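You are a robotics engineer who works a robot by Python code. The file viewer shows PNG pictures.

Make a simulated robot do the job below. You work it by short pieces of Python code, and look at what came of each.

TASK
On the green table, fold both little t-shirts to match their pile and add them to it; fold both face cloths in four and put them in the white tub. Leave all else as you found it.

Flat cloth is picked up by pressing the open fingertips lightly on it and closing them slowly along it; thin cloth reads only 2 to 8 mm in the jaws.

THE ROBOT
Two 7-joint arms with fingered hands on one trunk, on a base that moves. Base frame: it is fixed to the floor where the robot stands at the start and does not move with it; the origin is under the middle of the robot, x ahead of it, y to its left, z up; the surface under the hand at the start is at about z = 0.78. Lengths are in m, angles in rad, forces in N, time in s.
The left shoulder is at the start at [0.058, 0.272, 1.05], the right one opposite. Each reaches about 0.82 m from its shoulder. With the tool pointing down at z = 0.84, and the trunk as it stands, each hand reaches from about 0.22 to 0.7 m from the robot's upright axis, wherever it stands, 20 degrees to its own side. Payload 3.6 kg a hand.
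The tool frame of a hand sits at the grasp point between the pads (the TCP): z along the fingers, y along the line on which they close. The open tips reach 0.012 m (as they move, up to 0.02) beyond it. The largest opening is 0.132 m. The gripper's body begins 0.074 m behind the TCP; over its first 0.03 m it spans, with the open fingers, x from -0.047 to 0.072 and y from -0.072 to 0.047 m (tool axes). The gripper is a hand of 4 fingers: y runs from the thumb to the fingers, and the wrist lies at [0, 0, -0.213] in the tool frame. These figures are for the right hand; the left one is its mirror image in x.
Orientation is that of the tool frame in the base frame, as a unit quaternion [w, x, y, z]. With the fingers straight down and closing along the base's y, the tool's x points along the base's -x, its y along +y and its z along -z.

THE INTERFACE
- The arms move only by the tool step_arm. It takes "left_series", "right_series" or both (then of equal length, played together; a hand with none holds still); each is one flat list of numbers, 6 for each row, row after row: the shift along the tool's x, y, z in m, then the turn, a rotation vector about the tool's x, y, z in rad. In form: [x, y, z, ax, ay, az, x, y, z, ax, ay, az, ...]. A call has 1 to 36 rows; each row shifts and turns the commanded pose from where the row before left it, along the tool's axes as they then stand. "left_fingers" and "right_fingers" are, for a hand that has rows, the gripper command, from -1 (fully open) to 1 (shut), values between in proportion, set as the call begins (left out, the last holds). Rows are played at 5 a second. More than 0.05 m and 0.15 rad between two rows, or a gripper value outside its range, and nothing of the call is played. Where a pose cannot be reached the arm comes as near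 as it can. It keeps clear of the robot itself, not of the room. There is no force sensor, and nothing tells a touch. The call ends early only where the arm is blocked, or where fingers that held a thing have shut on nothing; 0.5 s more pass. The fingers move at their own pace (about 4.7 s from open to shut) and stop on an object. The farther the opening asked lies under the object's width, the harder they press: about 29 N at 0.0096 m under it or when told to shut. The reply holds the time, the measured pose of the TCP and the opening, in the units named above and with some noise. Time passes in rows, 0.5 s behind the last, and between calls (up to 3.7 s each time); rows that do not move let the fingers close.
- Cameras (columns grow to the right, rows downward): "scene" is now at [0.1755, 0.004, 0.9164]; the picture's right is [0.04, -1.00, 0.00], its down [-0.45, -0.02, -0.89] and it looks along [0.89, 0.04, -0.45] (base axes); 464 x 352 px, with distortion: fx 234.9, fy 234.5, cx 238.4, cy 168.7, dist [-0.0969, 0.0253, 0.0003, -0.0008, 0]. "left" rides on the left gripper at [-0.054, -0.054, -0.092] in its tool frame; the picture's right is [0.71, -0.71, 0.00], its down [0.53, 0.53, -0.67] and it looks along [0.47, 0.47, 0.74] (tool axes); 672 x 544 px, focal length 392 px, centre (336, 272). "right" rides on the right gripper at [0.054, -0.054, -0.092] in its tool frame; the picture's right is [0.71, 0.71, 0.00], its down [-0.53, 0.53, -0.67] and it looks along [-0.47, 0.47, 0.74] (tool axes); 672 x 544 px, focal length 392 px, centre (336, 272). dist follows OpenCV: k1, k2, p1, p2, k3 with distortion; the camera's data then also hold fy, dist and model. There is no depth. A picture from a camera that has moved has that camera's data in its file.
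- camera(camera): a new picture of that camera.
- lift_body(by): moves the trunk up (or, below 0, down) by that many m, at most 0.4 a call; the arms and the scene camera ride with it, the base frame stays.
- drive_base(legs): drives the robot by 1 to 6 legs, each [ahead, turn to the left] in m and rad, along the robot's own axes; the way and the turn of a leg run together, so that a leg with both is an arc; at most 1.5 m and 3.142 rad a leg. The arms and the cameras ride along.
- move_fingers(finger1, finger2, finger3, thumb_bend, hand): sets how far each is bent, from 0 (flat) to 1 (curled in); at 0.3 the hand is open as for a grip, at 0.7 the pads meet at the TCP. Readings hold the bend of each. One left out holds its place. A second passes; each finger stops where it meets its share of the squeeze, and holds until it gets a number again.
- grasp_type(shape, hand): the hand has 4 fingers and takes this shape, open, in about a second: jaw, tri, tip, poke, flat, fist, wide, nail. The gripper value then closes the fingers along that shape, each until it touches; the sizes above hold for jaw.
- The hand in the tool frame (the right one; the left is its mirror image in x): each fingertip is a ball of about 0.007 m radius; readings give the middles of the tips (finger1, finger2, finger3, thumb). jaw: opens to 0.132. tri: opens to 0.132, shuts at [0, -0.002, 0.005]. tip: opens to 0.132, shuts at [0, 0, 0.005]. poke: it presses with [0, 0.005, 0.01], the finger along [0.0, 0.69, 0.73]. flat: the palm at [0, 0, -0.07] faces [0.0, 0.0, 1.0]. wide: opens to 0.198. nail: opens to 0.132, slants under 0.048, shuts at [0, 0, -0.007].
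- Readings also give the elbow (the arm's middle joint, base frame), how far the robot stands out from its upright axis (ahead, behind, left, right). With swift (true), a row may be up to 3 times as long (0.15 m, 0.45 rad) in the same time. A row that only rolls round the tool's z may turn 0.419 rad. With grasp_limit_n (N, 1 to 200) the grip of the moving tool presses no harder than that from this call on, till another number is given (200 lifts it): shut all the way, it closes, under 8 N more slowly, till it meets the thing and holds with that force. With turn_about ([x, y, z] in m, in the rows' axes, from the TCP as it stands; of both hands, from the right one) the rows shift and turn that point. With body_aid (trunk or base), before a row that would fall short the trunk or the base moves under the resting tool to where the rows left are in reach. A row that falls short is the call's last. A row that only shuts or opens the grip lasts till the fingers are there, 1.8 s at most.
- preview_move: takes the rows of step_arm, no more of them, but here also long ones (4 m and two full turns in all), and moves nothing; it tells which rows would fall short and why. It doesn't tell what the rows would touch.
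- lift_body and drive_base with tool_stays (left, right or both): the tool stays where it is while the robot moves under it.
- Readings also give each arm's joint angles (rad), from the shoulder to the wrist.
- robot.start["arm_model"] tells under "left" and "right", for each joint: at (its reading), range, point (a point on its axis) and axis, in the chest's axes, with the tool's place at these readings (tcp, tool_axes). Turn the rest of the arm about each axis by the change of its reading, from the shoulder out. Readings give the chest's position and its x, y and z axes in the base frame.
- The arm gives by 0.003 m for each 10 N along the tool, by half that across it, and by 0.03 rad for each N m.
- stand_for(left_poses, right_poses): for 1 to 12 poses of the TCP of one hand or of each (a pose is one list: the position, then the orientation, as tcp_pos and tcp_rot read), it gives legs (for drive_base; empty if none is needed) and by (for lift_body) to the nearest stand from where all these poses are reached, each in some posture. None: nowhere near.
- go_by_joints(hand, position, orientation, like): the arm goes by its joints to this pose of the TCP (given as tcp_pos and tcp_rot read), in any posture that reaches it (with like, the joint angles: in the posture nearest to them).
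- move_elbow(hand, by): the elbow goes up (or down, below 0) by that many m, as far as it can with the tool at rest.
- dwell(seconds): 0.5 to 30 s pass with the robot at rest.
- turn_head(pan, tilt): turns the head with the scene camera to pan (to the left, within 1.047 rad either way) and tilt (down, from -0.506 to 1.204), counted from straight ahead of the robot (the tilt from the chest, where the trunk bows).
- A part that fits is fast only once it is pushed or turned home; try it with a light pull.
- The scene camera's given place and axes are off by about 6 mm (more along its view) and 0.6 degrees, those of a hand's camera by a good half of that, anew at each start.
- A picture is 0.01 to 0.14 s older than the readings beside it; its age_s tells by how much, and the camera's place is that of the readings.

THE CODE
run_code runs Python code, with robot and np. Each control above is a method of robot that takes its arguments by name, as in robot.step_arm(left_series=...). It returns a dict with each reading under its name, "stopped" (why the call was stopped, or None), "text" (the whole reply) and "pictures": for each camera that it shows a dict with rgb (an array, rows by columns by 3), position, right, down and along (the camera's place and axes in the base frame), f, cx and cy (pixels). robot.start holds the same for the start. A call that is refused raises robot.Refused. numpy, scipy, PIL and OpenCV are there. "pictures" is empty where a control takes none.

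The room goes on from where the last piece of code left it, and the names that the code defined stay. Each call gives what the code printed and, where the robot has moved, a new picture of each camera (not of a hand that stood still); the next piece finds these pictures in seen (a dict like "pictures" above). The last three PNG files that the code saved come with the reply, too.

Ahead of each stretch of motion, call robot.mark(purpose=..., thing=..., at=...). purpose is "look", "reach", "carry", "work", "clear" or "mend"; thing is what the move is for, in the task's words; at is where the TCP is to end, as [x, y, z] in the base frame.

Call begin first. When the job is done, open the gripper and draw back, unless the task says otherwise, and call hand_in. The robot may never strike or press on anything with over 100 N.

Request:
begin()

```text
The code runs in /workdir/runs/start0.
clock: 0.0
left_tcp_pos: [0.3361, 0.3348, 1.0313]
left_tcp_rot: [-0.003, 0.0, 1.0, -0.002]
left_width: 0.1319
left_shape: jaw
left_bend: [0.3, 0.3, 0.3, 0.3]
left_fingertips: [[-0.0736, -0.0001, 0.0058], [-0.0002, 0.0733, 0.0046], [0.0732, -0.0001, 0.0054], [0.0003, -0.0739, 0.0042]]
left_joint angles: [2.354, 1.667, -1.724, 2.115, -0.962, 1.709, -0.677]
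left_elbow: [0.1401, 0.541, 1.19]
right_tcp_pos: [0.4835, -0.0195, 1.0399]
right_tcp_rot: [0.002, 0.002, 1.0, 0.002]
right_width: 0.1319
right_shape: jaw
right_bend: [0.3, 0.3, 0.3, 0.3]
right_fingertips: [[0.0725, 0.0001, 0.0047], [-0.0004, 0.0722, 0.005], [-0.0722, 0.0005, 0.0055], [-0.0004, -0.0732, 0.0053]]
right_joint angles: [2.157, 0.529, -1.431, 1.161, 2.079, -1.703, -0.457]
right_elbow: [0.333, -0.263, 1.201]
trunk travel left (down, up): [-0.297, 0.379]
robot x, y, heading: [-0.0006, 0.002, 0.005]
stands out: [0.56, 0.25, 0.62, 0.34]
chest position: [0.0214, 0.0001, 1.0192]
chest axes: [[0.9951, -0.0001, -0.0989], [0.0, 1.0, 0.0], [0.0989, 0.0, 0.9951]]
head pan, tilt: [0.04, 0.471]
at 0 s; pictures: scene, right, left
```

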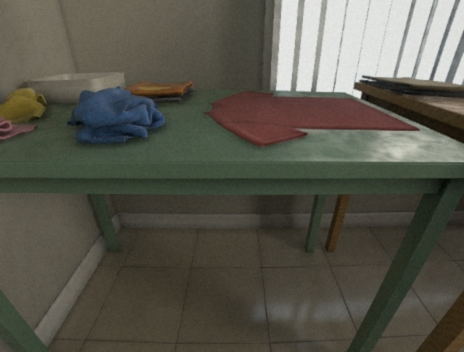

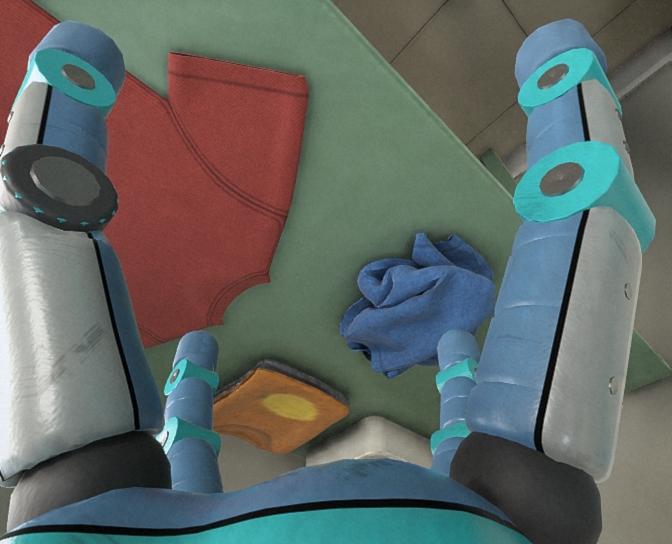

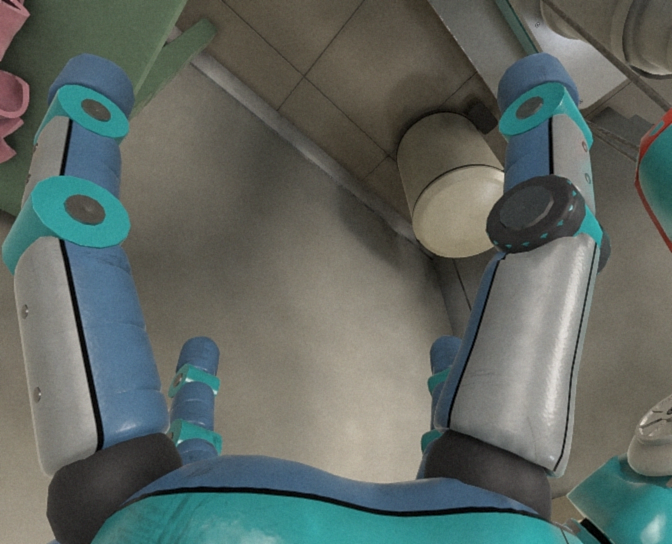

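```python
import numpy as np, cv2, json
from PIL import Image
S=robot.start
for k,v in S.items():
    if k not in('pictures','text'): print(k, v)
for k,p in S['pictures'].items():
    print(k,{a:b for a,b in p.items() if a!='rgb'})
im=S['pictures']['scene']['rgb']
Image.fromarray(im).resize((1392,1056),Image.LANCZOS).save('s0.png')
print([m for m in dir(robot) if not m.startswith('_')])
```

```text
stopped None
clock 0.0
left_tcp_pos [0.3361, 0.3348, 1.0313]
left_tcp_rot [-0.003, 0.0, 1.0, -0.002]
left_width 0.1319
left_shape jaw
left_bend [0.3, 0.3, 0.3, 0.3]
left_fingertips [[-0.0736, -0.0001, 0.0058], [-0.0002, 0.0733, 0.0046], [0.0732, -0.0001, 0.0054], [0.0003, -0.0739, 0.0042]]
left_joint angles [2.354, 1.667, -1.724, 2.115, -0.962, 1.709, -0.677]
left_elbow [0.1401, 0.541, 1.19]
right_tcp_pos [0.4835, -0.0195, 1.0399]
right_tcp_rot [0.002, 0.002, 1.0, 0.002]
right_width 0.1319
right_shape jaw
right_bend [0.3, 0.3, 0.3, 0.3]
right_fingertips [[0.0725, 0.0001, 0.0047], [-0.0004, 0.0722, 0.005], [-0.0722, 0.0005, 0.0055], [-0.0004, -0.0732, 0.0053]]
right_joint angles [2.157, 0.529, -1.431, 1.161, 2.079, -1.703, -0.457]
right_elbow [0.333, -0.263, 1.201]
trunk travel left (down, up) [-0.297, 0.379]
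robot x, y, heading [-0.0006, 0.002, 0.005]
stands out [0.56, 0.25, 0.62, 0.34]
chest position [0.0214, 0.0001, 1.0192]
chest axes [[0.9951, -0.0001, -0.0989], [0.0, 1.0, 0.0], [0.0989, 0.0, 0.9951]]
head pan, tilt [0.04, 0.471]
arm_model {'left': {'at': [2.3548, 1.66627, -1.72508, 2.11464, -0.96185, 1.70938, -0.67649], 'range': [[-1.15192, 2.96706], [-0.40143, 2.56563], [-2.56563, 2.56563], [0.03491, 2.51327], [-2.86234, 2.86234], [-2.00713, 2.00713], [-3.00197, 3.00197]], 'point': [[0.0189, 0.2145, 0.0014], [0.0332, 0.2724, 0.0342], [0.0466, 0.356, 0.0741], [0.101, 0.5405, 0.1816], [0.1723, 0.4862, 0.2179], [0.2907, 0.3352, 0.2568], [0.2959, 0.335, 0.2021]], 'axis': [[0.0003, -0.9553, -0.2956], [-0.7067, -0.2093, 0.6758], [-0.1434, -0.893, -0.4265], [0.5918, 0.268, -0.7602], [-0.6045, 0.7714, -0.1986], [0.7759, 0.6267, 0.0726], [-0.0953, 0.0027, 0.9954]], 'slides': [False, False, False, False, False, False, False], 'tcp': [0.311, 0.3346, 0.0449], 'tool_axes': [[-0.9955, -0.0009, -0.0953], [-0.0006, 1.0, -0.0027], [0.0953, -0.0027, -0.9954]]}, 'right': {'at': [2.15705, 0.52953, -1.43204, 1.16099, 2.07904, -1.70379, -0.45745], 'range': [[-1.15192, 2.96706], [-0.40143, 2.56563], [-2.56563, 2.56563], [0.03491, 2.51327], [-2.86234, 2.86234], [-2.00713, 2.00713], [-3.00197, 3.00197]], 'point': [[0.019, -0.2146, 0.0014], [0.0357, -0.2734, 0.0313], [0.1116, -0.2789, 0.0858], [0.2918, -0.2627, 0.2114], [0.3514, -0.194, 0.2443], [0.4346, -0.0203, 0.2798], [0.4403, -0.0201, 0.2251]], 'axis': [[-0.0003, -0.9554, 0.2955], [0.5539, -0.2461, -0.7954], [0.8107, -0.0582, 0.5826], [-0.5748, 0.1099, 0.8109], [0.425, 0.8869, 0.1811], [0.8906, -0.4454, 0.0915], [0.104, 0.0037, -0.9946]], 'slides': [False, False, False, False, False, False, False], 'tcp': [0.4568, -0.0195, 0.0681], 'tool_axes':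 [[-0.9946, 0.0041, -0.104], [0.0037, 1.0, 0.0041], [0.104, 0.0037, -0.9946]]}}
scene {'position': array([0.1755, 0.004 , 0.9164]), 'right': array([ 0.0409, -0.9992,  0.    ]), 'down': array([-0.454 , -0.0186, -0.8908]), 'along': array([ 0.8901,  0.0364, -0.4544]), 'f': 234.9, 'cx': 238.4, 'cy': 168.7, 'fy': 234.5, 'dist': array([-0.0969,  0.0253,  0.0003, -0.0008,  0.    ]), 'model': 'radial', 'age_s': 0.124}
right {'position': array([ 0.429 , -0.0739,  1.1318]), 'right': array([-0.7039,  0.7104,  0.001 ]), 'down': array([0.5262, 0.5205, 0.6725]), 'along': array([ 0.4771,  0.4739, -0.7401]), 'f': 391.5, 'cx': 336.0, 'cy': 272.0, 'age_s': 0.133}
left {'position': array([0.391 , 0.2812, 1.1225]), 'right': array([-0.7066, -0.7076,  0.005 ]), 'down': array([-0.5228,  0.5268,  0.6703]), 'along': array([-0.4769,  0.471 , -0.7421]), 'f': 391.5, 'cx': 336.0, 'cy': 272.0, 'age_s': 0.116}
['Refused', 'start']
at 0 s; pictures: s0.png
```

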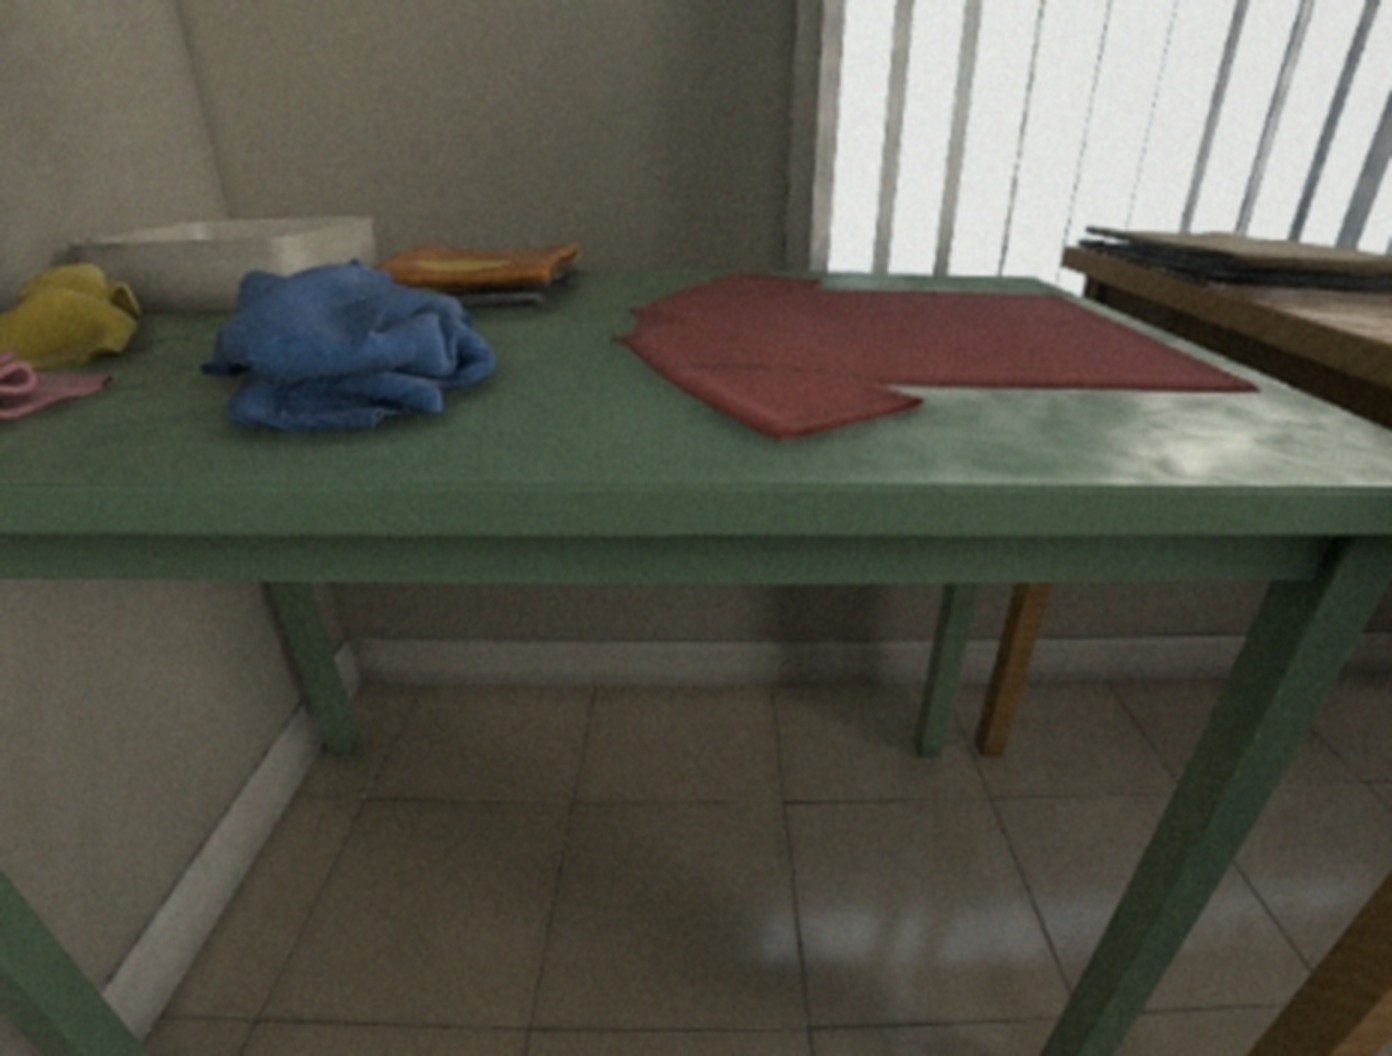

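```python
robot.mark(purpose="look", thing="green table with t-shirts and face cloths", at=[0.48,-0.02,1.39])
r=robot.lift_body(by=0.35)
print(r['text'])
r=robot.turn_head(pan=0.1,tilt=0.85)
print(r['text'])
def big(p,name,s=3):
    im=p['rgb']; Image.fromarray(im).resize((im.shape[1]*s,im.shape[0]*s),Image.LANCZOS).save(name)
p=robot.camera(camera='scene')['pictures']['scene']
big(p,'s1.png')
print({a:b for a,b in p.items() if a!='rgb'})
```

```text
clock: 5.0
left_tcp_pos: [0.3362, 0.335, 1.3806]
left_tcp_rot: [-0.003, 0.0, 1.0, -0.001]
left_width: 0.1319
left_shape: jaw
left_bend: [0.3, 0.3, 0.3, 0.3]
left_fingertips: [[-0.0736, -0.0001, 0.0058], [-0.0002, 0.0733, 0.0046], [0.0732, -0.0001, 0.0054], [0.0003, -0.0739, 0.0042]]
left_joint angles: [1.527, 1.517, -0.869, 2.035, -1.054, 1.915, -0.571]
left_elbow: [0.1699, 0.5451, 1.4851]
right_tcp_pos: [0.4846, -0.0192, 1.3889]
right_tcp_rot: [0.004, 0.003, 1.0, 0.001]
right_width: 0.1319
right_shape: jaw
right_bend: [0.3, 0.3, 0.3, 0.3]
right_fingertips: [[0.0725, 0.0001, 0.0047], [-0.0004, 0.0722, 0.005], [-0.0722, 0.0005, 0.0055], [-0.0004, -0.0732, 0.0053]]
right_joint angles: [1.812, 0.344, -0.895, 1.026, 1.585, -2.009, -0.461]
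right_elbow: [0.3389, -0.2391, 1.479]
trunk travel left (down, up): [-0.647, 0.029]
robot x, y, heading: [-0.0006, 0.002, 0.005]
stands out: [0.56, 0.25, 0.61, 0.34]
chest position: [0.0013, 0.0, 1.3686]
chest axes: [[1.0, -0.0001, -0.0012], [0.0001, 1.0, -0.0001], [0.0012, 0.0001, 1.0]]
head pan, tilt: [0.04, 0.471]
clock: 6.3
left_tcp_pos: [0.3364, 0.3349, 1.3813]
left_tcp_rot: [-0.003, 0.0, 1.0, -0.001]
left_width: 0.1319
left_shape: jaw
left_bend: [0.3, 0.3, 0.3, 0.3]
left_fingertips: [[-0.0736, -0.0001, 0.0058], [-0.0002, 0.0733, 0.0046], [0.0732, -0.0001, 0.0054], [0.0003, -0.0739, 0.0042]]
left_joint angles: [1.529, 1.515, -0.869, 2.033, -1.054, 1.916, -0.571]
left_elbow: [0.1699, 0.5451, 1.4851]
right_tcp_pos: [0.4841, -0.019, 1.3894]
right_tcp_rot: [0.004, 0.003, 1.0, 0.001]
right_width: 0.1319
right_shape: jaw
right_bend: [0.3, 0.3, 0.3, 0.3]
right_fingertips: [[0.0725, 0.0001, 0.0047], [-0.0004, 0.0722, 0.005], [-0.0722, 0.0005, 0.0055], [-0.0004, -0.0732, 0.0053]]
right_joint angles: [1.812, 0.344, -0.895, 1.025, 1.585, -2.009, -0.461]
right_elbow: [0.339, -0.2389, 1.48]
trunk travel left (down, up): [-0.647, 0.029]
robot x, y, heading: [-0.0006, 0.002, 0.005]
stands out: [0.56, 0.25, 0.61, 0.34]
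chest position: [0.0011, 0.0, 1.3687]
chest axes: [[1.0, -0.0001, -0.0011], [0.0001, 1.0, -0.0001], [0.0011, 0.0001, 1.0]]
head pan, tilt: [0.099, 0.85]
{'position': array([0.1577, 0.0082, 1.2381]), 'right': array([ 0.0989, -0.9951,  0.    ]), 'down': array([-0.7478, -0.0743, -0.6598]), 'along': array([ 0.6565,  0.0653, -0.7515]), 'f': 234.9, 'cx': 238.4, 'cy': 168.7, 'fy': 234.5, 'dist': array([-0.0969,  0.0253,  0.0003, -0.0008,  0.    ]), 'model': 'radial', 'age_s': 0.118}
at 6 s; pictures: scene, right, left, s1.png
```

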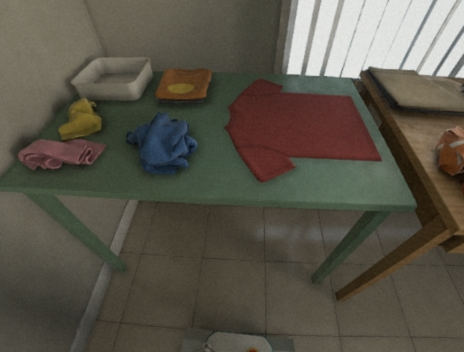

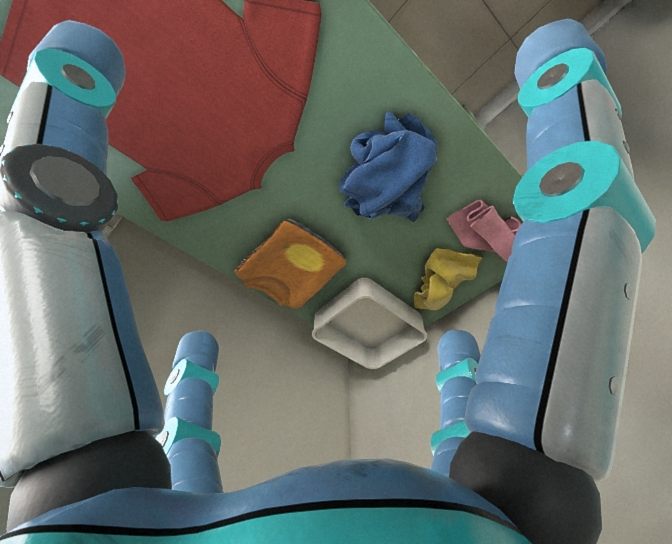

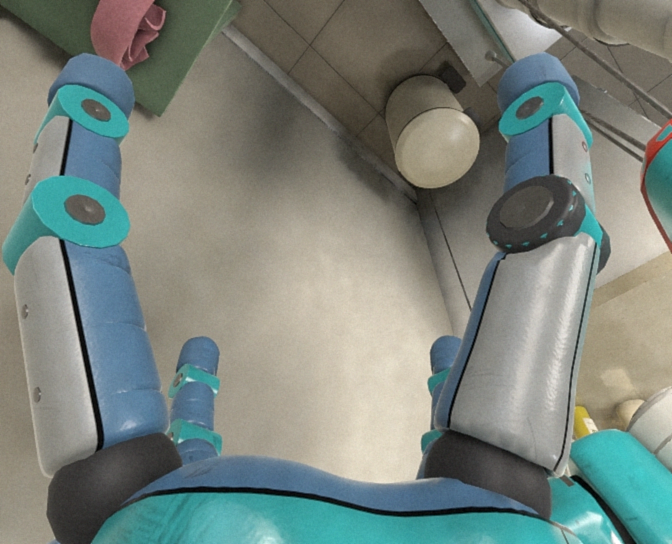

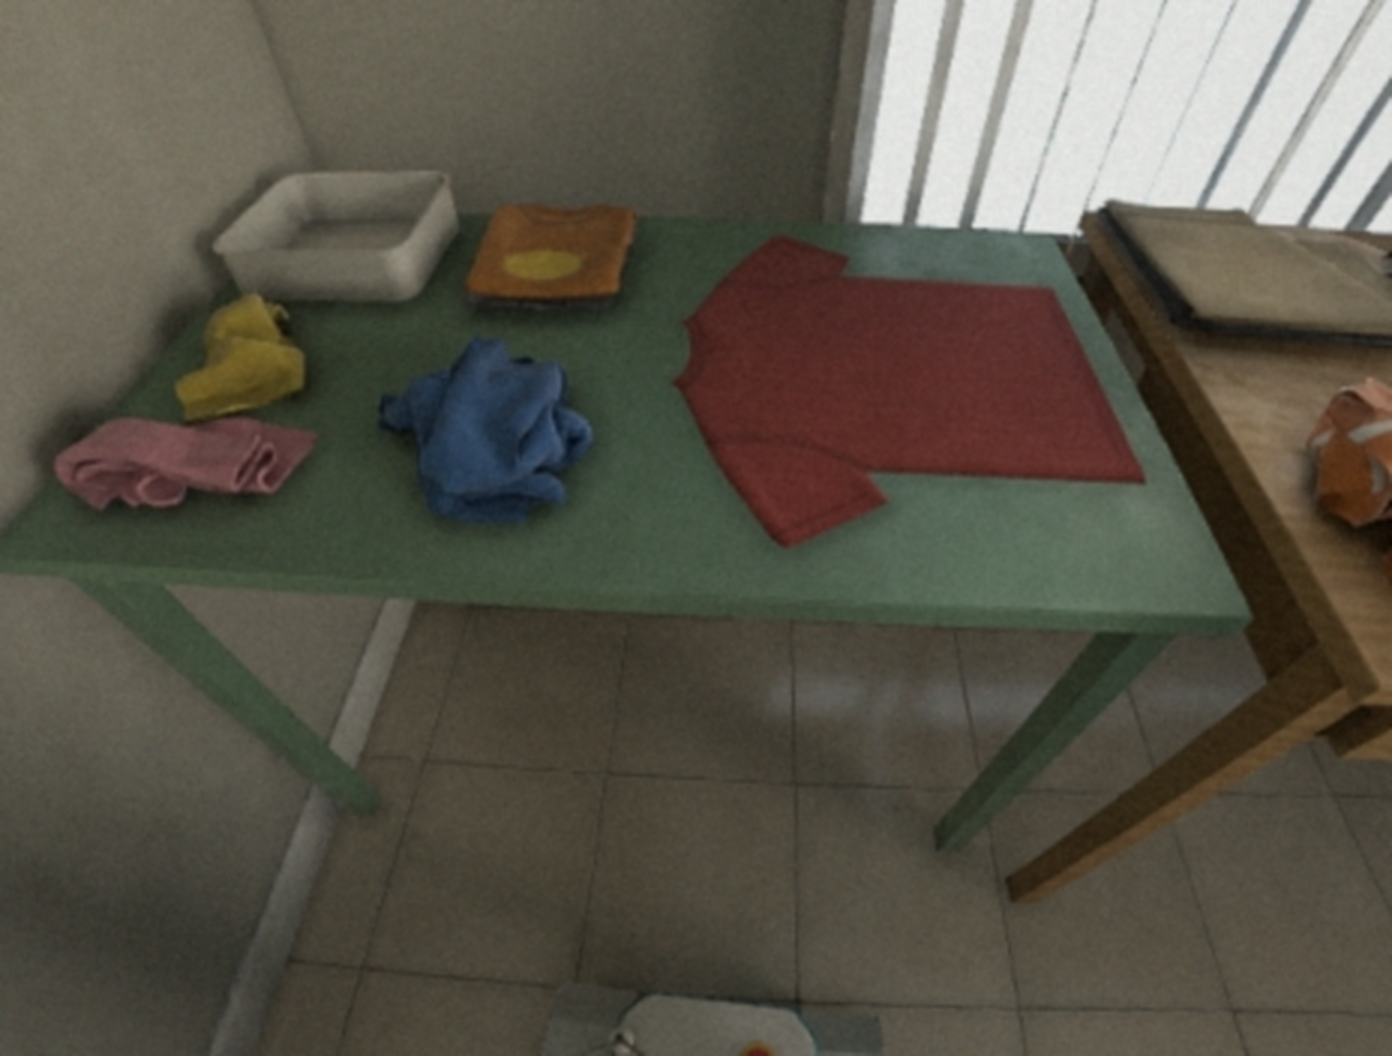

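```python
from scipy.spatial.transform import Rotation as Rot
def shot(cam,n=1):
    ps=[robot.camera(camera=cam)['pictures'][cam] for i in range(n)]
    p=dict(ps[-1]); p['rgb']=np.mean([q['rgb'].astype(float) for q in ps],0).round().astype(np.uint8)
    return p
def proj(p,P):
    P=np.asarray(P,float); d=P-p['position']
    z=d@p['along']; x=d@p['right']/z; y=d@p['down']/z
    if 'dist' in p:
        k1,k2,p1,p2,k3=p['dist']; r2=x*x+y*y; g=1+k1*r2+k2*r2**2+k3*r2**3
        x,y=x*g+2*p1*x*y+p2*(r2+2*x*x), y*g+p1*(r2+2*y*y)+2*p2*x*y
    u=x*p['f']+p['cx']; v=y*p.get('fy',p['f'])+p['cy']
    u=np.where(z>0,u,-1e4)
    return np.stack([u,v],-1)
def ray(p,u,v):
    x=(u-p['cx'])/p['f']; y=(v-p['cy'])/p.get('fy',p['f'])
    if 'dist' in p:
        x,y=cv2.undistortPoints(np.array([[[x,y]]],float),np.eye(3),np.array(p['dist']))[0,0]
    d=p['along']+x*p['right']+y*p['down']; return d/np.linalg.norm(d)
def unp(p,u,v,z=0.78):
    d=ray(p,u,v); return p['position']+d*(z-p['position'][2])/d[2]
def tri(obs):
    A=np.zeros((3,3));b=np.zeros(3)
    for p,u,v in obs:
        d=ray(p,u,v);M=np.eye(3)-np.outer(d,d);A+=M;b+=M@p['position']
    X=np.linalg.solve(A,b)
    return X,[np.round(proj(p,X)-[u,v],1) for p,u,v in obs]
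def ortho(p,name=None,xr=(0.35,1.1),yr=(-0.5,0.8),z=0.78,s=1000,grid=0.05,gain=1.0,pts=None):
    xs=np.arange(xr[1],xr[0],-1/s); ys=np.arange(yr[1],yr[0],-1/s)
    X,Y=np.meshgrid(xs,ys,indexing='ij')
    uv=proj(p,np.stack([X,Y,np.full_like(X,z)],-1)).astype(np.float32)
    im=cv2.remap(p['rgb'],uv[...,0],uv[...,1],cv2.INTER_CUBIC)
    im=np.clip(im.astype(float)*gain,0,255).astype(np.uint8)
    if name is None: return im
    ov=im.copy()
    if grid:
        for x in np.arange(np.ceil(xr[0]/grid)*grid,xr[1],grid):
            r=int(round((xr[1]-x)*s)); cv2.line(ov,(0,r),(im.shape[1],r),(255,255,255),1)
        for y in np.arange(np.ceil(yr[0]/grid)*grid,yr[1],grid):
            c=int(round((yr[1]-y)*s)); cv2.line(ov,(c,0),(c,im.shape[0]),(255,255,255),1)
        im=cv2.addWeighted(im,0.8,ov,0.2,0)
        for x in np.arange(np.ceil(xr[0]/grid)*grid,xr[1],grid):
            r=int(round((xr[1]-x)*s)); cv2.putText(im,'%.2f'%x,(2,r-2),0,0.4,(255,255,0),1)
        for y in np.arange(np.ceil(yr[0]/grid)*grid,yr[1],grid):
            c=int(round((yr[1]-y)*s)); cv2.putText(im,'%.2f'%y,(c-15,12),0,0.38,(255,255,0),1)
    if pts is not None:
        for q in pts: cv2.circle(im,(int(round((yr[1]-q[1])*s)),int(round((xr[1]-q[0])*s))),4,(0,255,255),1)
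    Image.fromarray(im).save(name); return im
P1={c:shot(c,6) for c in('scene','right','left')}
ortho(P1['scene'],'o1.png',gain=1.6)
ortho(P1['right'],'o2.png',gain=1.2)
ortho(S['pictures']['right'],'o3.png',gain=1.2)
```

```text
at 6 s; pictures: o1.png, o2.png, o3.png
```

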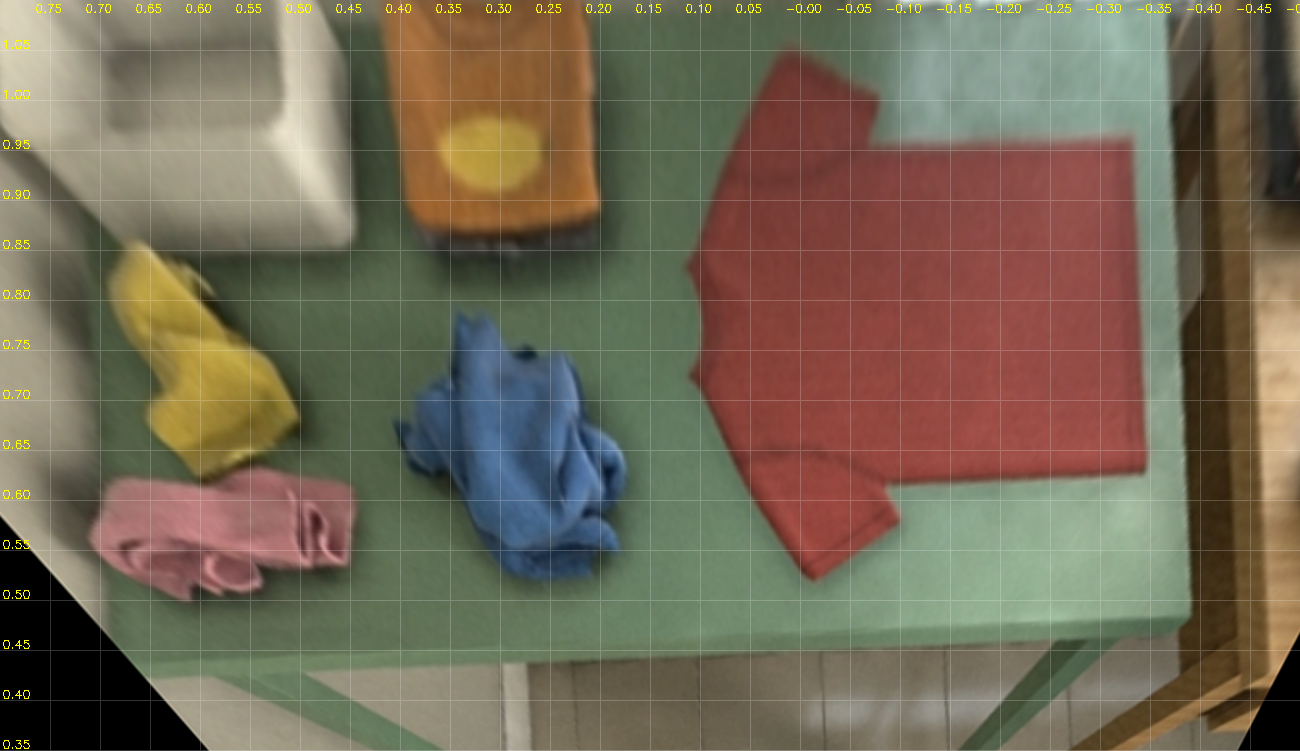

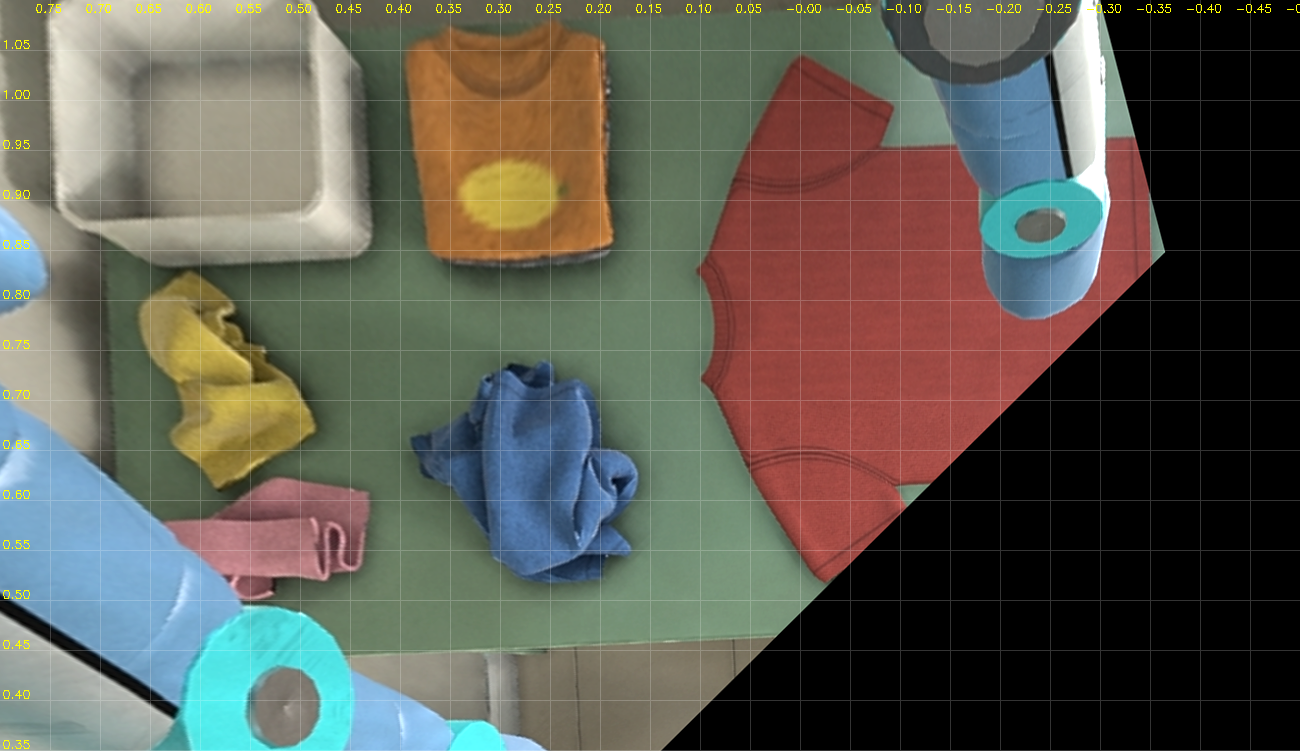

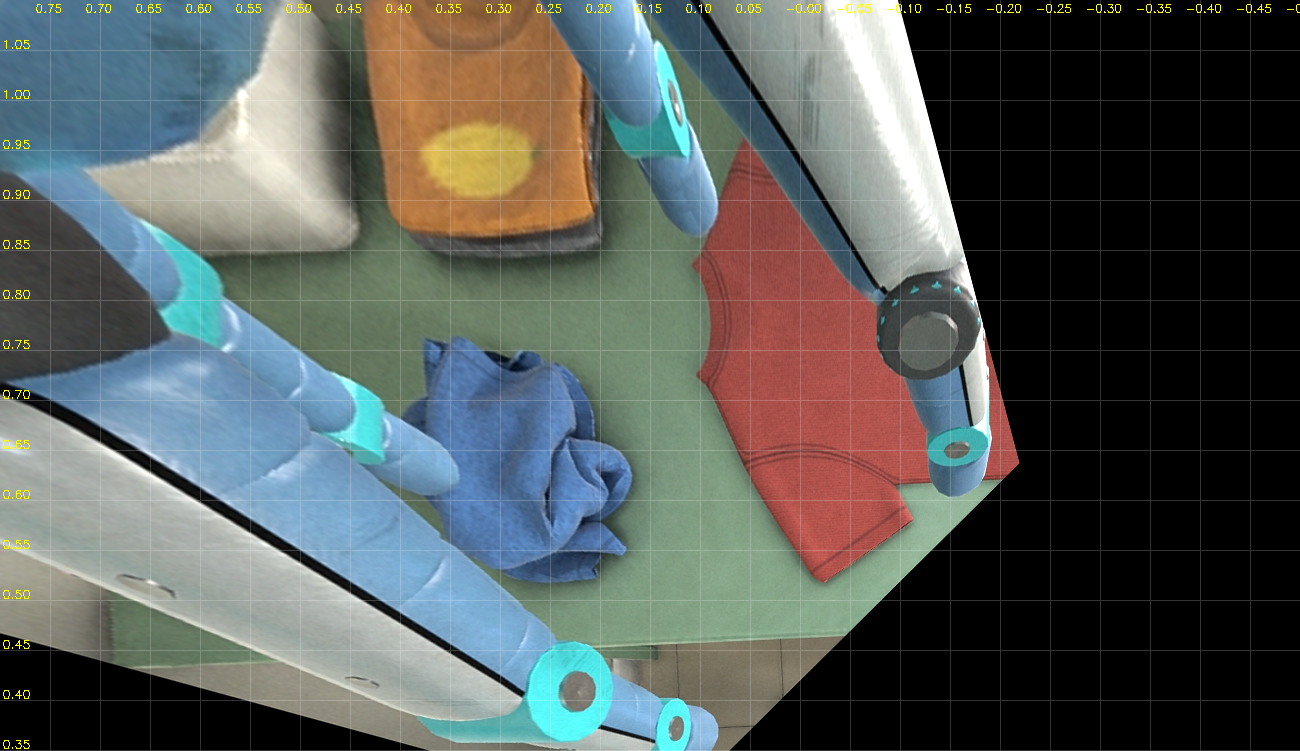

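```python
def crop(p,u0,v0,u1,v1,name,s=4,gain=1.0,step=20):
    im=p['rgb'][v0:v1,u0:u1]
    im=np.array(Image.fromarray(im).resize(((u1-u0)*s,(v1-v0)*s),Image.BICUBIC)).astype(float)*gain
    im=np.clip(im,0,255).astype(np.uint8)
    for u in range((u0//step+1)*step,u1,step):
        c=int((u-u0+0.5)*s); cv2.line(im,(c,0),(c,6),(255,255,0),1); cv2.putText(im,str(u),(c-12,18),0,0.4,(255,255,0),1)
    for v in range((v0//step+1)*step,v1,step):
        c=int((v-v0+0.5)*s); cv2.line(im,(0,c),(6,c),(255,255,0),1); cv2.putText(im,str(v),(8,c+4),0,0.4,(255,255,0),1)
    Image.fromarray(im).save(name)
crop(P1['right'],200,90,540,390,'c1.png',s=4,gain=1.2)
crop(S['pictures']['right'],190,210,510,480,'c2.png',s=4,gain=1.3)
crop(P1['scene'],0,40,240,200,'c3.png',s=6,gain=1.7)
R0=S['pictures']['right'];R1=P1['right'];C0=S['pictures']['scene'];C1=P1['scene']
print(tri([(R0,270,282),(R1,293,151),(C0,205,113),(C1,224.5,127.5)]))
print(tri([(R0,223,325),(R1,260,188),(C1,228,107)]))
print(tri([(R0,305,76),(R1,321,3),(C0,261,145.5),(C1,262,182)]))
```

```text
(array([0.72193017, 0.10374533, 0.78229122]), [array([ 0.8, -0.6]), array([1.9, 1.7]), array([0.7, 0.6]), array([ 1.1, -0.5])])
(array([0.82977727, 0.10699281, 0.78311249]), [array([ 0.3, -1.4]), array([1.3, 1.6]), array([ 1. , -0.1])])
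(array([ 0.51650074, -0.0191797 ,  0.78286082]), [array([3.3, 3.6]), array([1. , 2.5]), array([1.3, 0.4]), array([1.9, 0.6])])
at 6 s; pictures: c1.png, c2.png, c3.png
```

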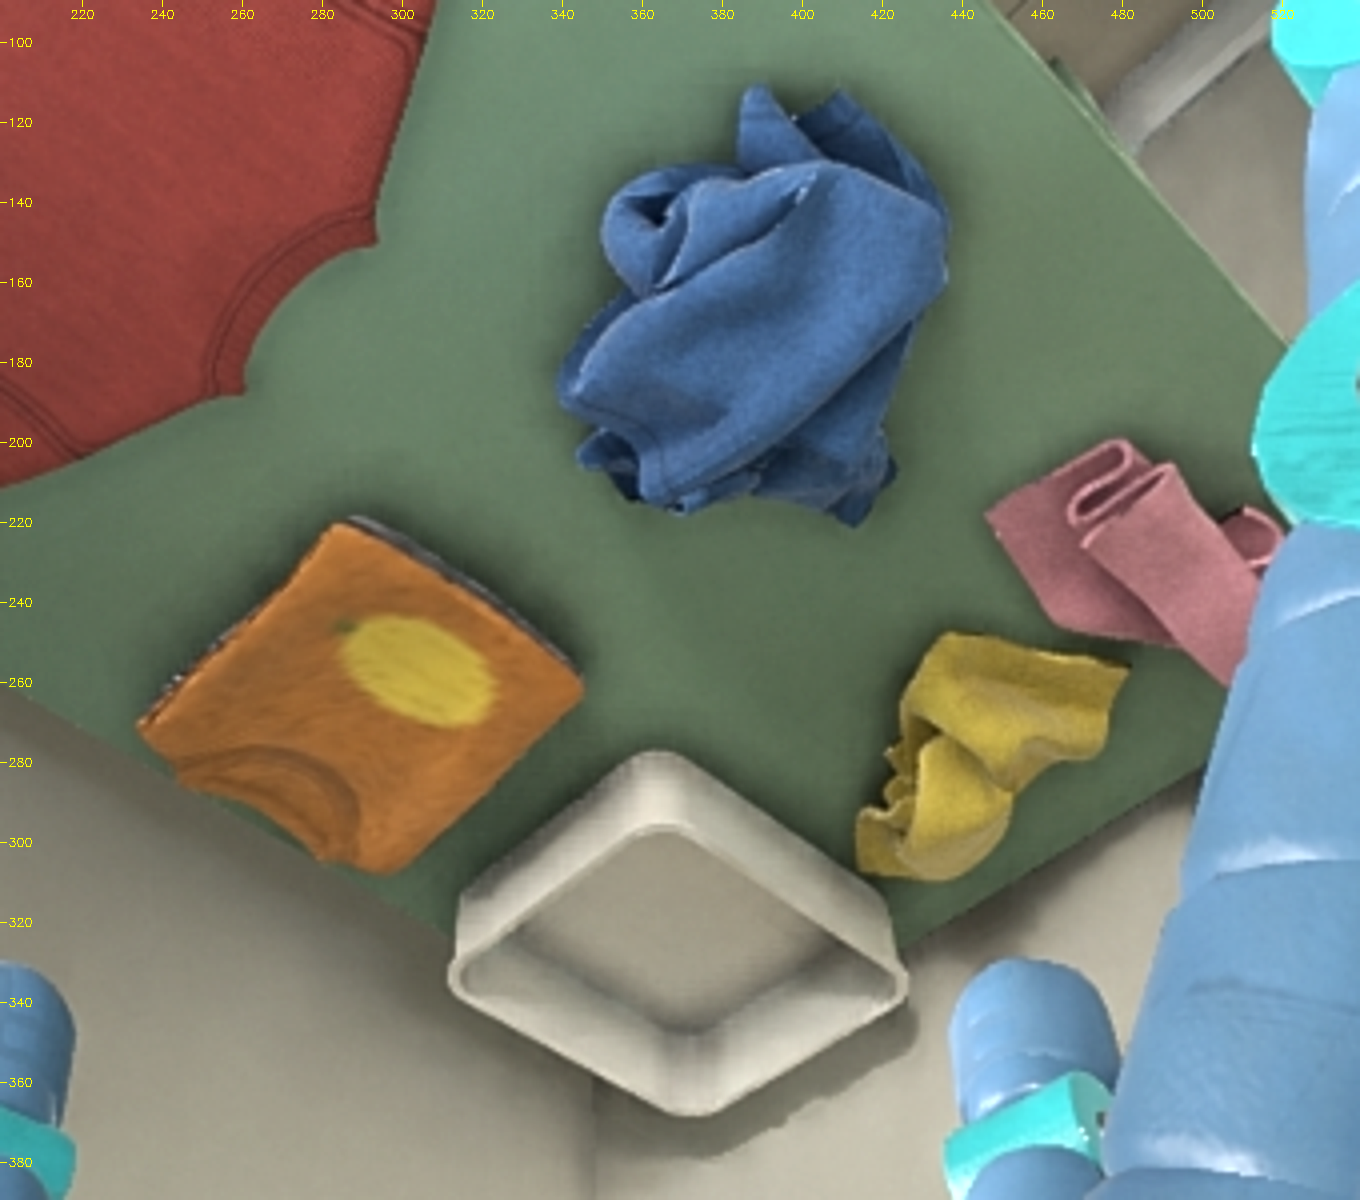

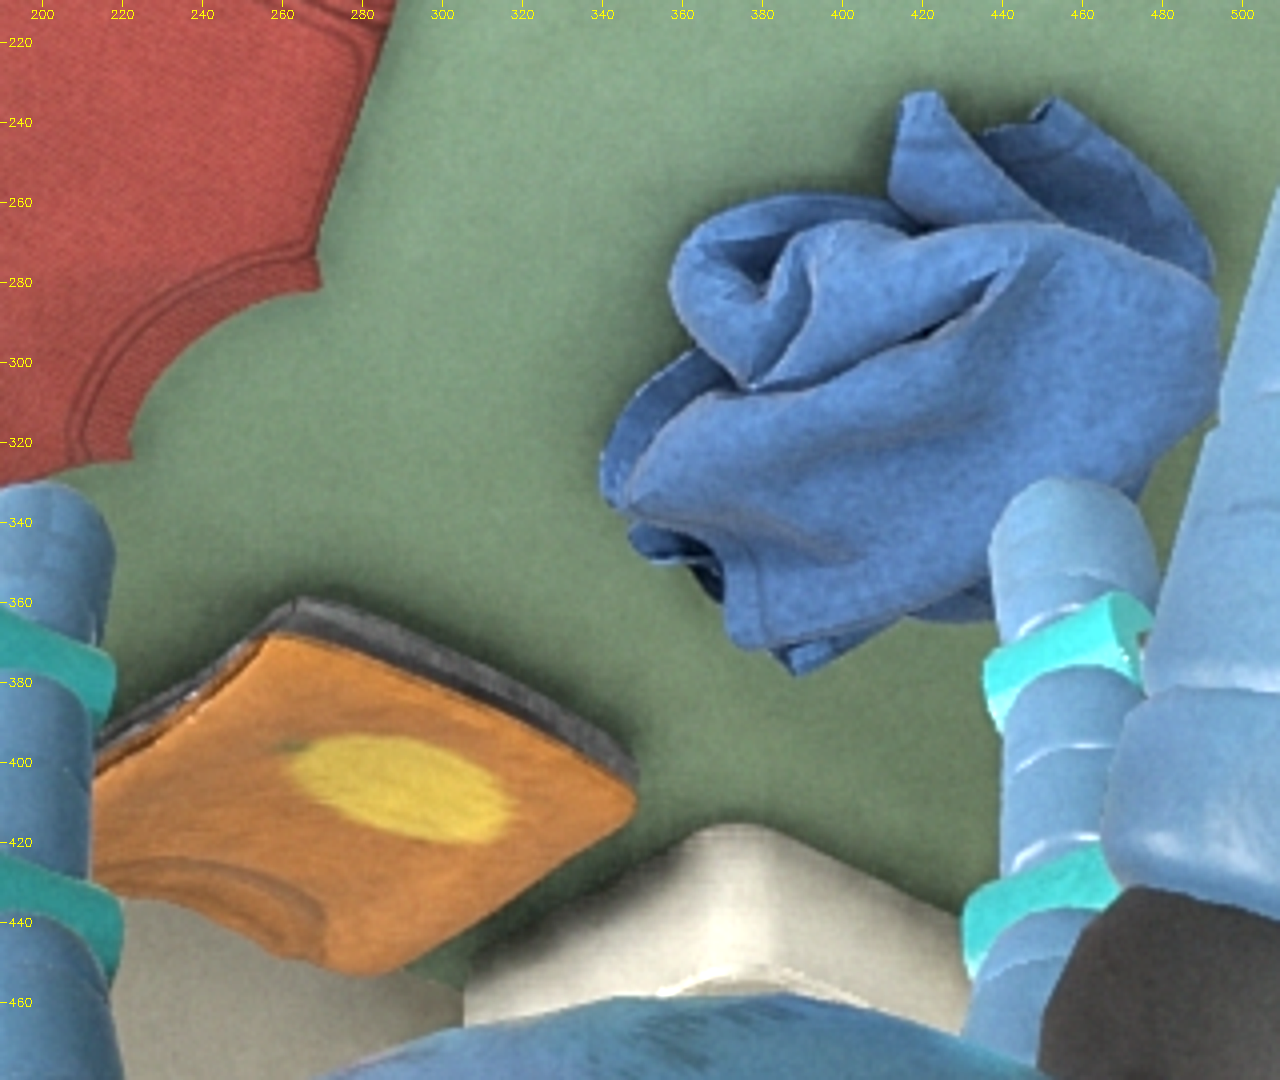

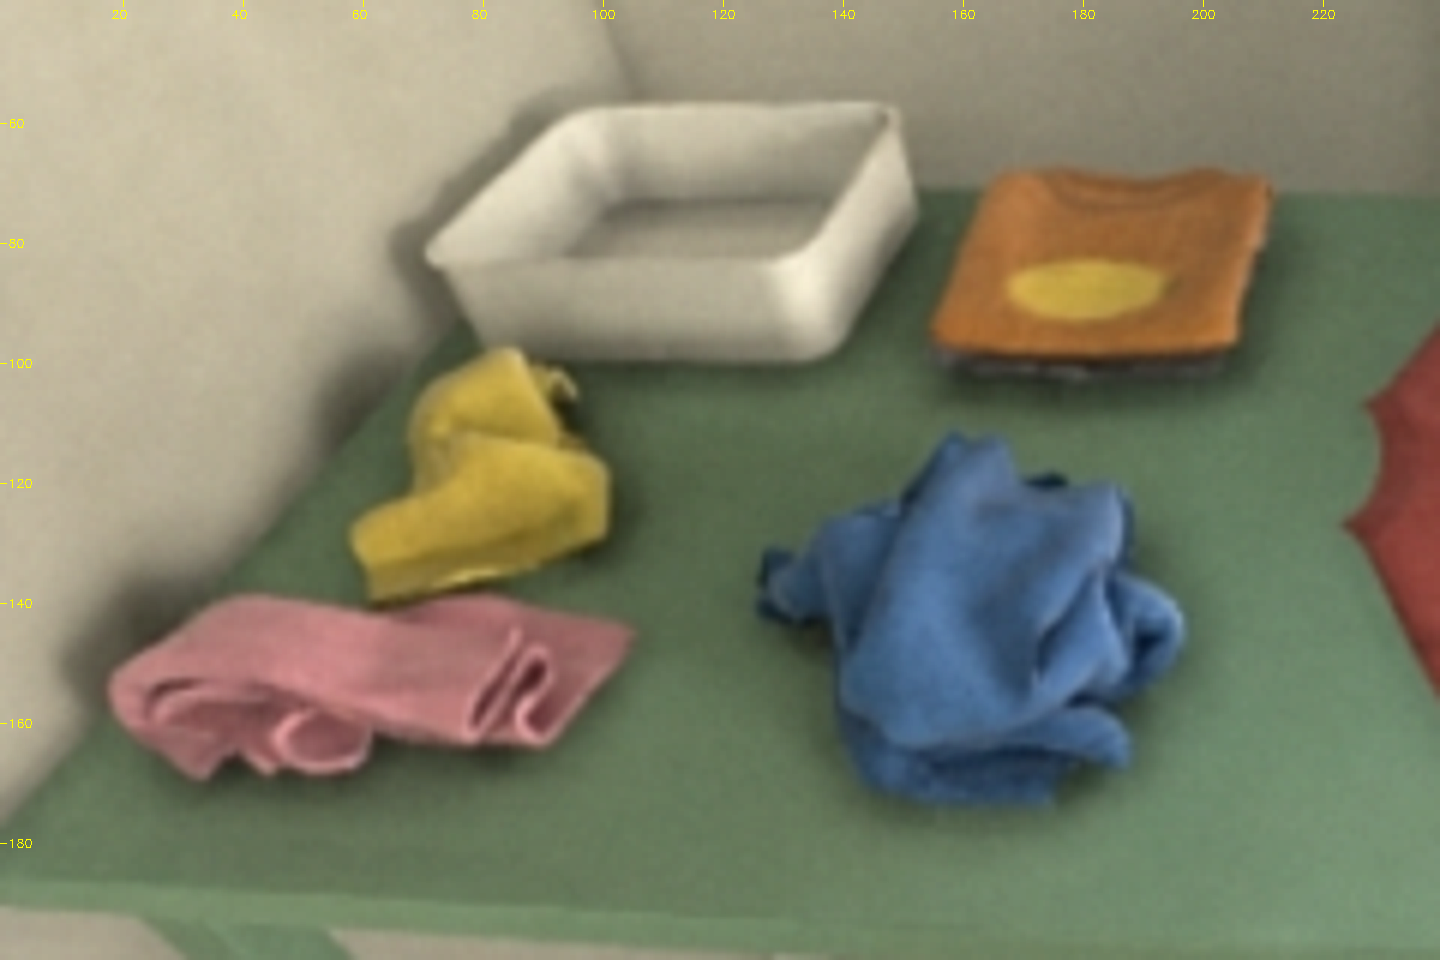

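```python
np.set_printoptions(precision=4,suppress=True,linewidth=160)
print('pile near right',tri([(R1,283,220),(R0,257,368),(C1,205.5,96),(C0,183,93)]))
print('pile near left',tri([(R1,345,261),(R0,348,410),(C1,155,95)]))
print('pile far right',tri([(R1,234,271),(C1,211,69),(C0,192.5,81)]))
print('pile far left',tri([(R1,297,307),(R0,283,453),(C1,167,68.5)]))
print('lemon',tri([(R1,304,257),(R0,290,406),(C1,180.5,87.5)]))
print('tub near right',tri([(R1,365,296),(C1,131,83),(R0,375,453)]))
print('tub near left',tri([(R1,425,335),(C1,71,82)]))
print('tub far left',tri([(R1,372,367),(C1,97,58)]))
print('tub far right',tri([(R1,312,334),(C1,147,57)]))
AM=S['arm_model']
def q2R(q): return Rot.from_quat([q[1],q[2],q[3],q[0]]).as_matrix()
def R2q(R):
    q=Rot.from_matrix(R).as_quat(); return [q[3],q[0],q[1],q[2]]
def rv(v): return Rot.from_rotvec(v).as_matrix()
def rod(a,t):
    K=np.array([[0,-a[2],a[1]],[a[2],0,-a[0]],[-a[1],a[0],0]]); return np.eye(3)+np.sin(t)*K+(1-np.cos(t))*K@K
MD={}
for h in AM:
    m=AM[h]; ax=np.array(m['axis']); ax/=np.linalg.norm(ax,axis=1)[:,None]
    U,_,Vt=np.linalg.svd(np.array(m['tool_axes']).T)
    MD[h]=dict(at=np.array(m['at']),rg=np.array(m['range']),pt=np.array(m['point']),ax=ax,tcp=np.array(m['tcp']),R=U@Vt)
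def fk(h,q):
    m=MD[h];R=np.eye(3);t=np.zeros(3);pts=[];axs=[]
    for i in range(7):
        pts.append(R@m['pt'][i]+t);axs.append(R@m['ax'][i])
        Ri=rod(m['ax'][i],q[i]-m['at'][i]); t=t+R@(m['pt'][i]-Ri@m['pt'][i]); R=R@Ri
    return R@m['tcp']+t,R@m['R'],np.array(pts),np.array(axs)
def chest(r): return np.array(r['chest position']),np.array(r['chest axes']).T
for h in AM:
    c,Rc=chest(r); pp,RR,pts,axs=fk(h,r[h+'_joint angles']); print(h,Rc@pp+c,r[h+'_tcp_pos'],R2q(Rc@RR))
    pp,RR,pts,axs=fk(h,np.zeros(7)); print(pp,'\n',RR,'\n',pts,'\n',axs)
print(r.keys())
```

```text
pile near right (array([0.8422, 0.1825, 0.8113]), [array([1.9, 2.9]), array([ 2.2, -0.7]), array([1.4, 0.5]), array([ 1.4, -0. ])])
pile near left (array([0.8256, 0.3496, 0.818 ]), [array([1.7, 2.4]), array([ 1.4, -0.8]), array([2.2, 0.4])])
pile far right (array([1.0205, 0.1933, 0.8225]), [array([4.2, 3. ]), array([1.8, 0.3]), array([1.3, 0.4])])
pile far left (array([1.0101, 0.3674, 0.8244]), [array([1.6, 1.6]), array([ 0.4, -0.7]), array([1.4, 0.2])])
lemon (array([0.8821, 0.2767, 0.8171]), [array([1.8, 2.3]), array([ 1.3, -0.8]), array([2.1, 0.3])])
tub near right (array([0.8489, 0.4376, 0.85  ]), [array([1.2, 1.9]), array([ 1.7, -0.3]), array([ 1.6, -2.1])])
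tub near left (array([0.8321, 0.6507, 0.855 ]), [array([2.6, 2. ]), array([2.6, 0.8])])
tub far left (array([1.0198, 0.6559, 0.8579]), [array([1.9, 1.6]), array([1.8, 0.7])])
tub far right (array([1.0315, 0.4442, 0.8571]), [array([3. , 2.5]), array([2.6, 0.9])])
left [0.3352 0.3345 1.3833] [0.3364, 0.3349, 1.3813] [np.float64(-0.0013044757223910788), np.float64(0.00018666007919412116), np.float64(0.999998852689481), np.float64(-0.0007470748466391918)]
[ 0.0196  0.2827 -0.8115] 
 [[-0.      1.      0.0009]
 [ 1.      0.      0.0001]
 [ 0.0001  0.0009 -1.    ]] 
 [[ 0.0189  0.2145  0.0014]
 [ 0.0188  0.2826  0.0013]
 [ 0.0189  0.2826 -0.0923]
 [ 0.0483  0.2827 -0.3107]
 [ 0.0192  0.2827 -0.4029]
 [ 0.0194  0.2826 -0.5987]
 [ 0.0194  0.2827 -0.6536]] 
 [[ 0.0003 -0.9553 -0.2956]
 [ 1.      0.0001  0.0009]
 [-0.0009 -0.0001  1.    ]
 [ 0.     -1.     -0.0001]
 [-0.001  -0.0001  1.    ]
 [-0.0001 -1.     -0.0001]
 [-0.0009 -0.0001  1.    ]]
right [ 0.4834 -0.0197  1.3913] [0.4841, -0.019, 1.3894] [np.float64(0.004792461471784386), np.float64(0.0035405898751430715), np.float64(0.9999809561683913), np.float64(0.001607431779934372)]
[ 0.0197 -0.2827 -0.8115] 
 [[ 0.0001  1.      0.0009]
 [ 1.     -0.0001  0.0001]
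 [ 0.0001  0.0009 -1.    ]] 
 [[ 0.019  -0.2146  0.0014]
 [ 0.0191 -0.2826  0.0014]
 [ 0.0191 -0.2827 -0.0922]
 [ 0.0484 -0.2827 -0.3105]
 [ 0.0193 -0.2827 -0.4027]
 [ 0.0195 -0.2826 -0.5986]
 [ 0.0196 -0.2826 -0.6536]] 
 [[-0.0003 -0.9553  0.2955]
 [-1.      0.0001 -0.0009]
 [ 0.0009  0.0001 -1.    ]
 [-0.0002 -1.     -0.0001]
 [ 0.0009  0.0001 -1.    ]
 [-0.0002 -1.     -0.0001]
 [ 0.0009  0.0001 -1.    ]]
dict_keys(['stopped', 'text', 'clock', 'left_tcp_pos', 'left_tcp_rot', 'left_width', 'left_shape', 'left_bend', 'left_fingertips', 'left_joint angles', 'left_elbow', 'right_tcp_pos', 'right_tcp_rot', 'right_width', 'right_shape', 'right_bend', 'right_fingertips', 'right_joint angles', 'right_elbow', 'trunk travel left (down, up)', 'robot x, y, heading', 'stands out', 'chest position', 'chest axes', 'head pan, tilt', 'pictures'])
at 6 s; pictures: none, as the robot has not moved
```

```python
ortho(P1['right'],'o1.png',xr=(0.78,1.08),yr=(0.12,0.42),z=0.819,s=3000,grid=0.02,gain=1.3)
crop(C0,110,65,210,115,'c2.png',s=12,gain=2.0,step=10)
ortho(P1['scene'],'o2.png',xr=(0.45,1.12),yr=(-0.42,0.15),z=0.782,s=1600,grid=0.05,gain=1.5)
def Rdown(yaw=0,hand='right'):
    # tool pointing down, tool y along base direction 'yaw'
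    y=np.array([np.cos(yaw),np.sin(yaw),0]);z=np.array([0,0,-1.]);return np.stack([np.cross(y,z),y,z],1)
for x in (0.8,0.9,1.0):
    try:
        o=robot.stand_for(left_poses=[[x,-0.05,0.79]+R2q(Rdown(0))],right_poses=[[x-0.05,-0.33,0.79]+R2q(Rdown(0))])
        print(x,o['text'])
    except Exception as e: print(x,e)
```

```text
0.8 legs: [[0.0, -0.197], [0.3824, 0.0], [0.0, 0.197]]
by: -0.3
0.9 legs: [[0.0, -0.197], [0.3824, 0.0], [0.0, 0.197]]
by: -0.3
1.0 legs: None
by: None
at 6 s; pictures: scene, o1.png, c2.png, o2.png
```

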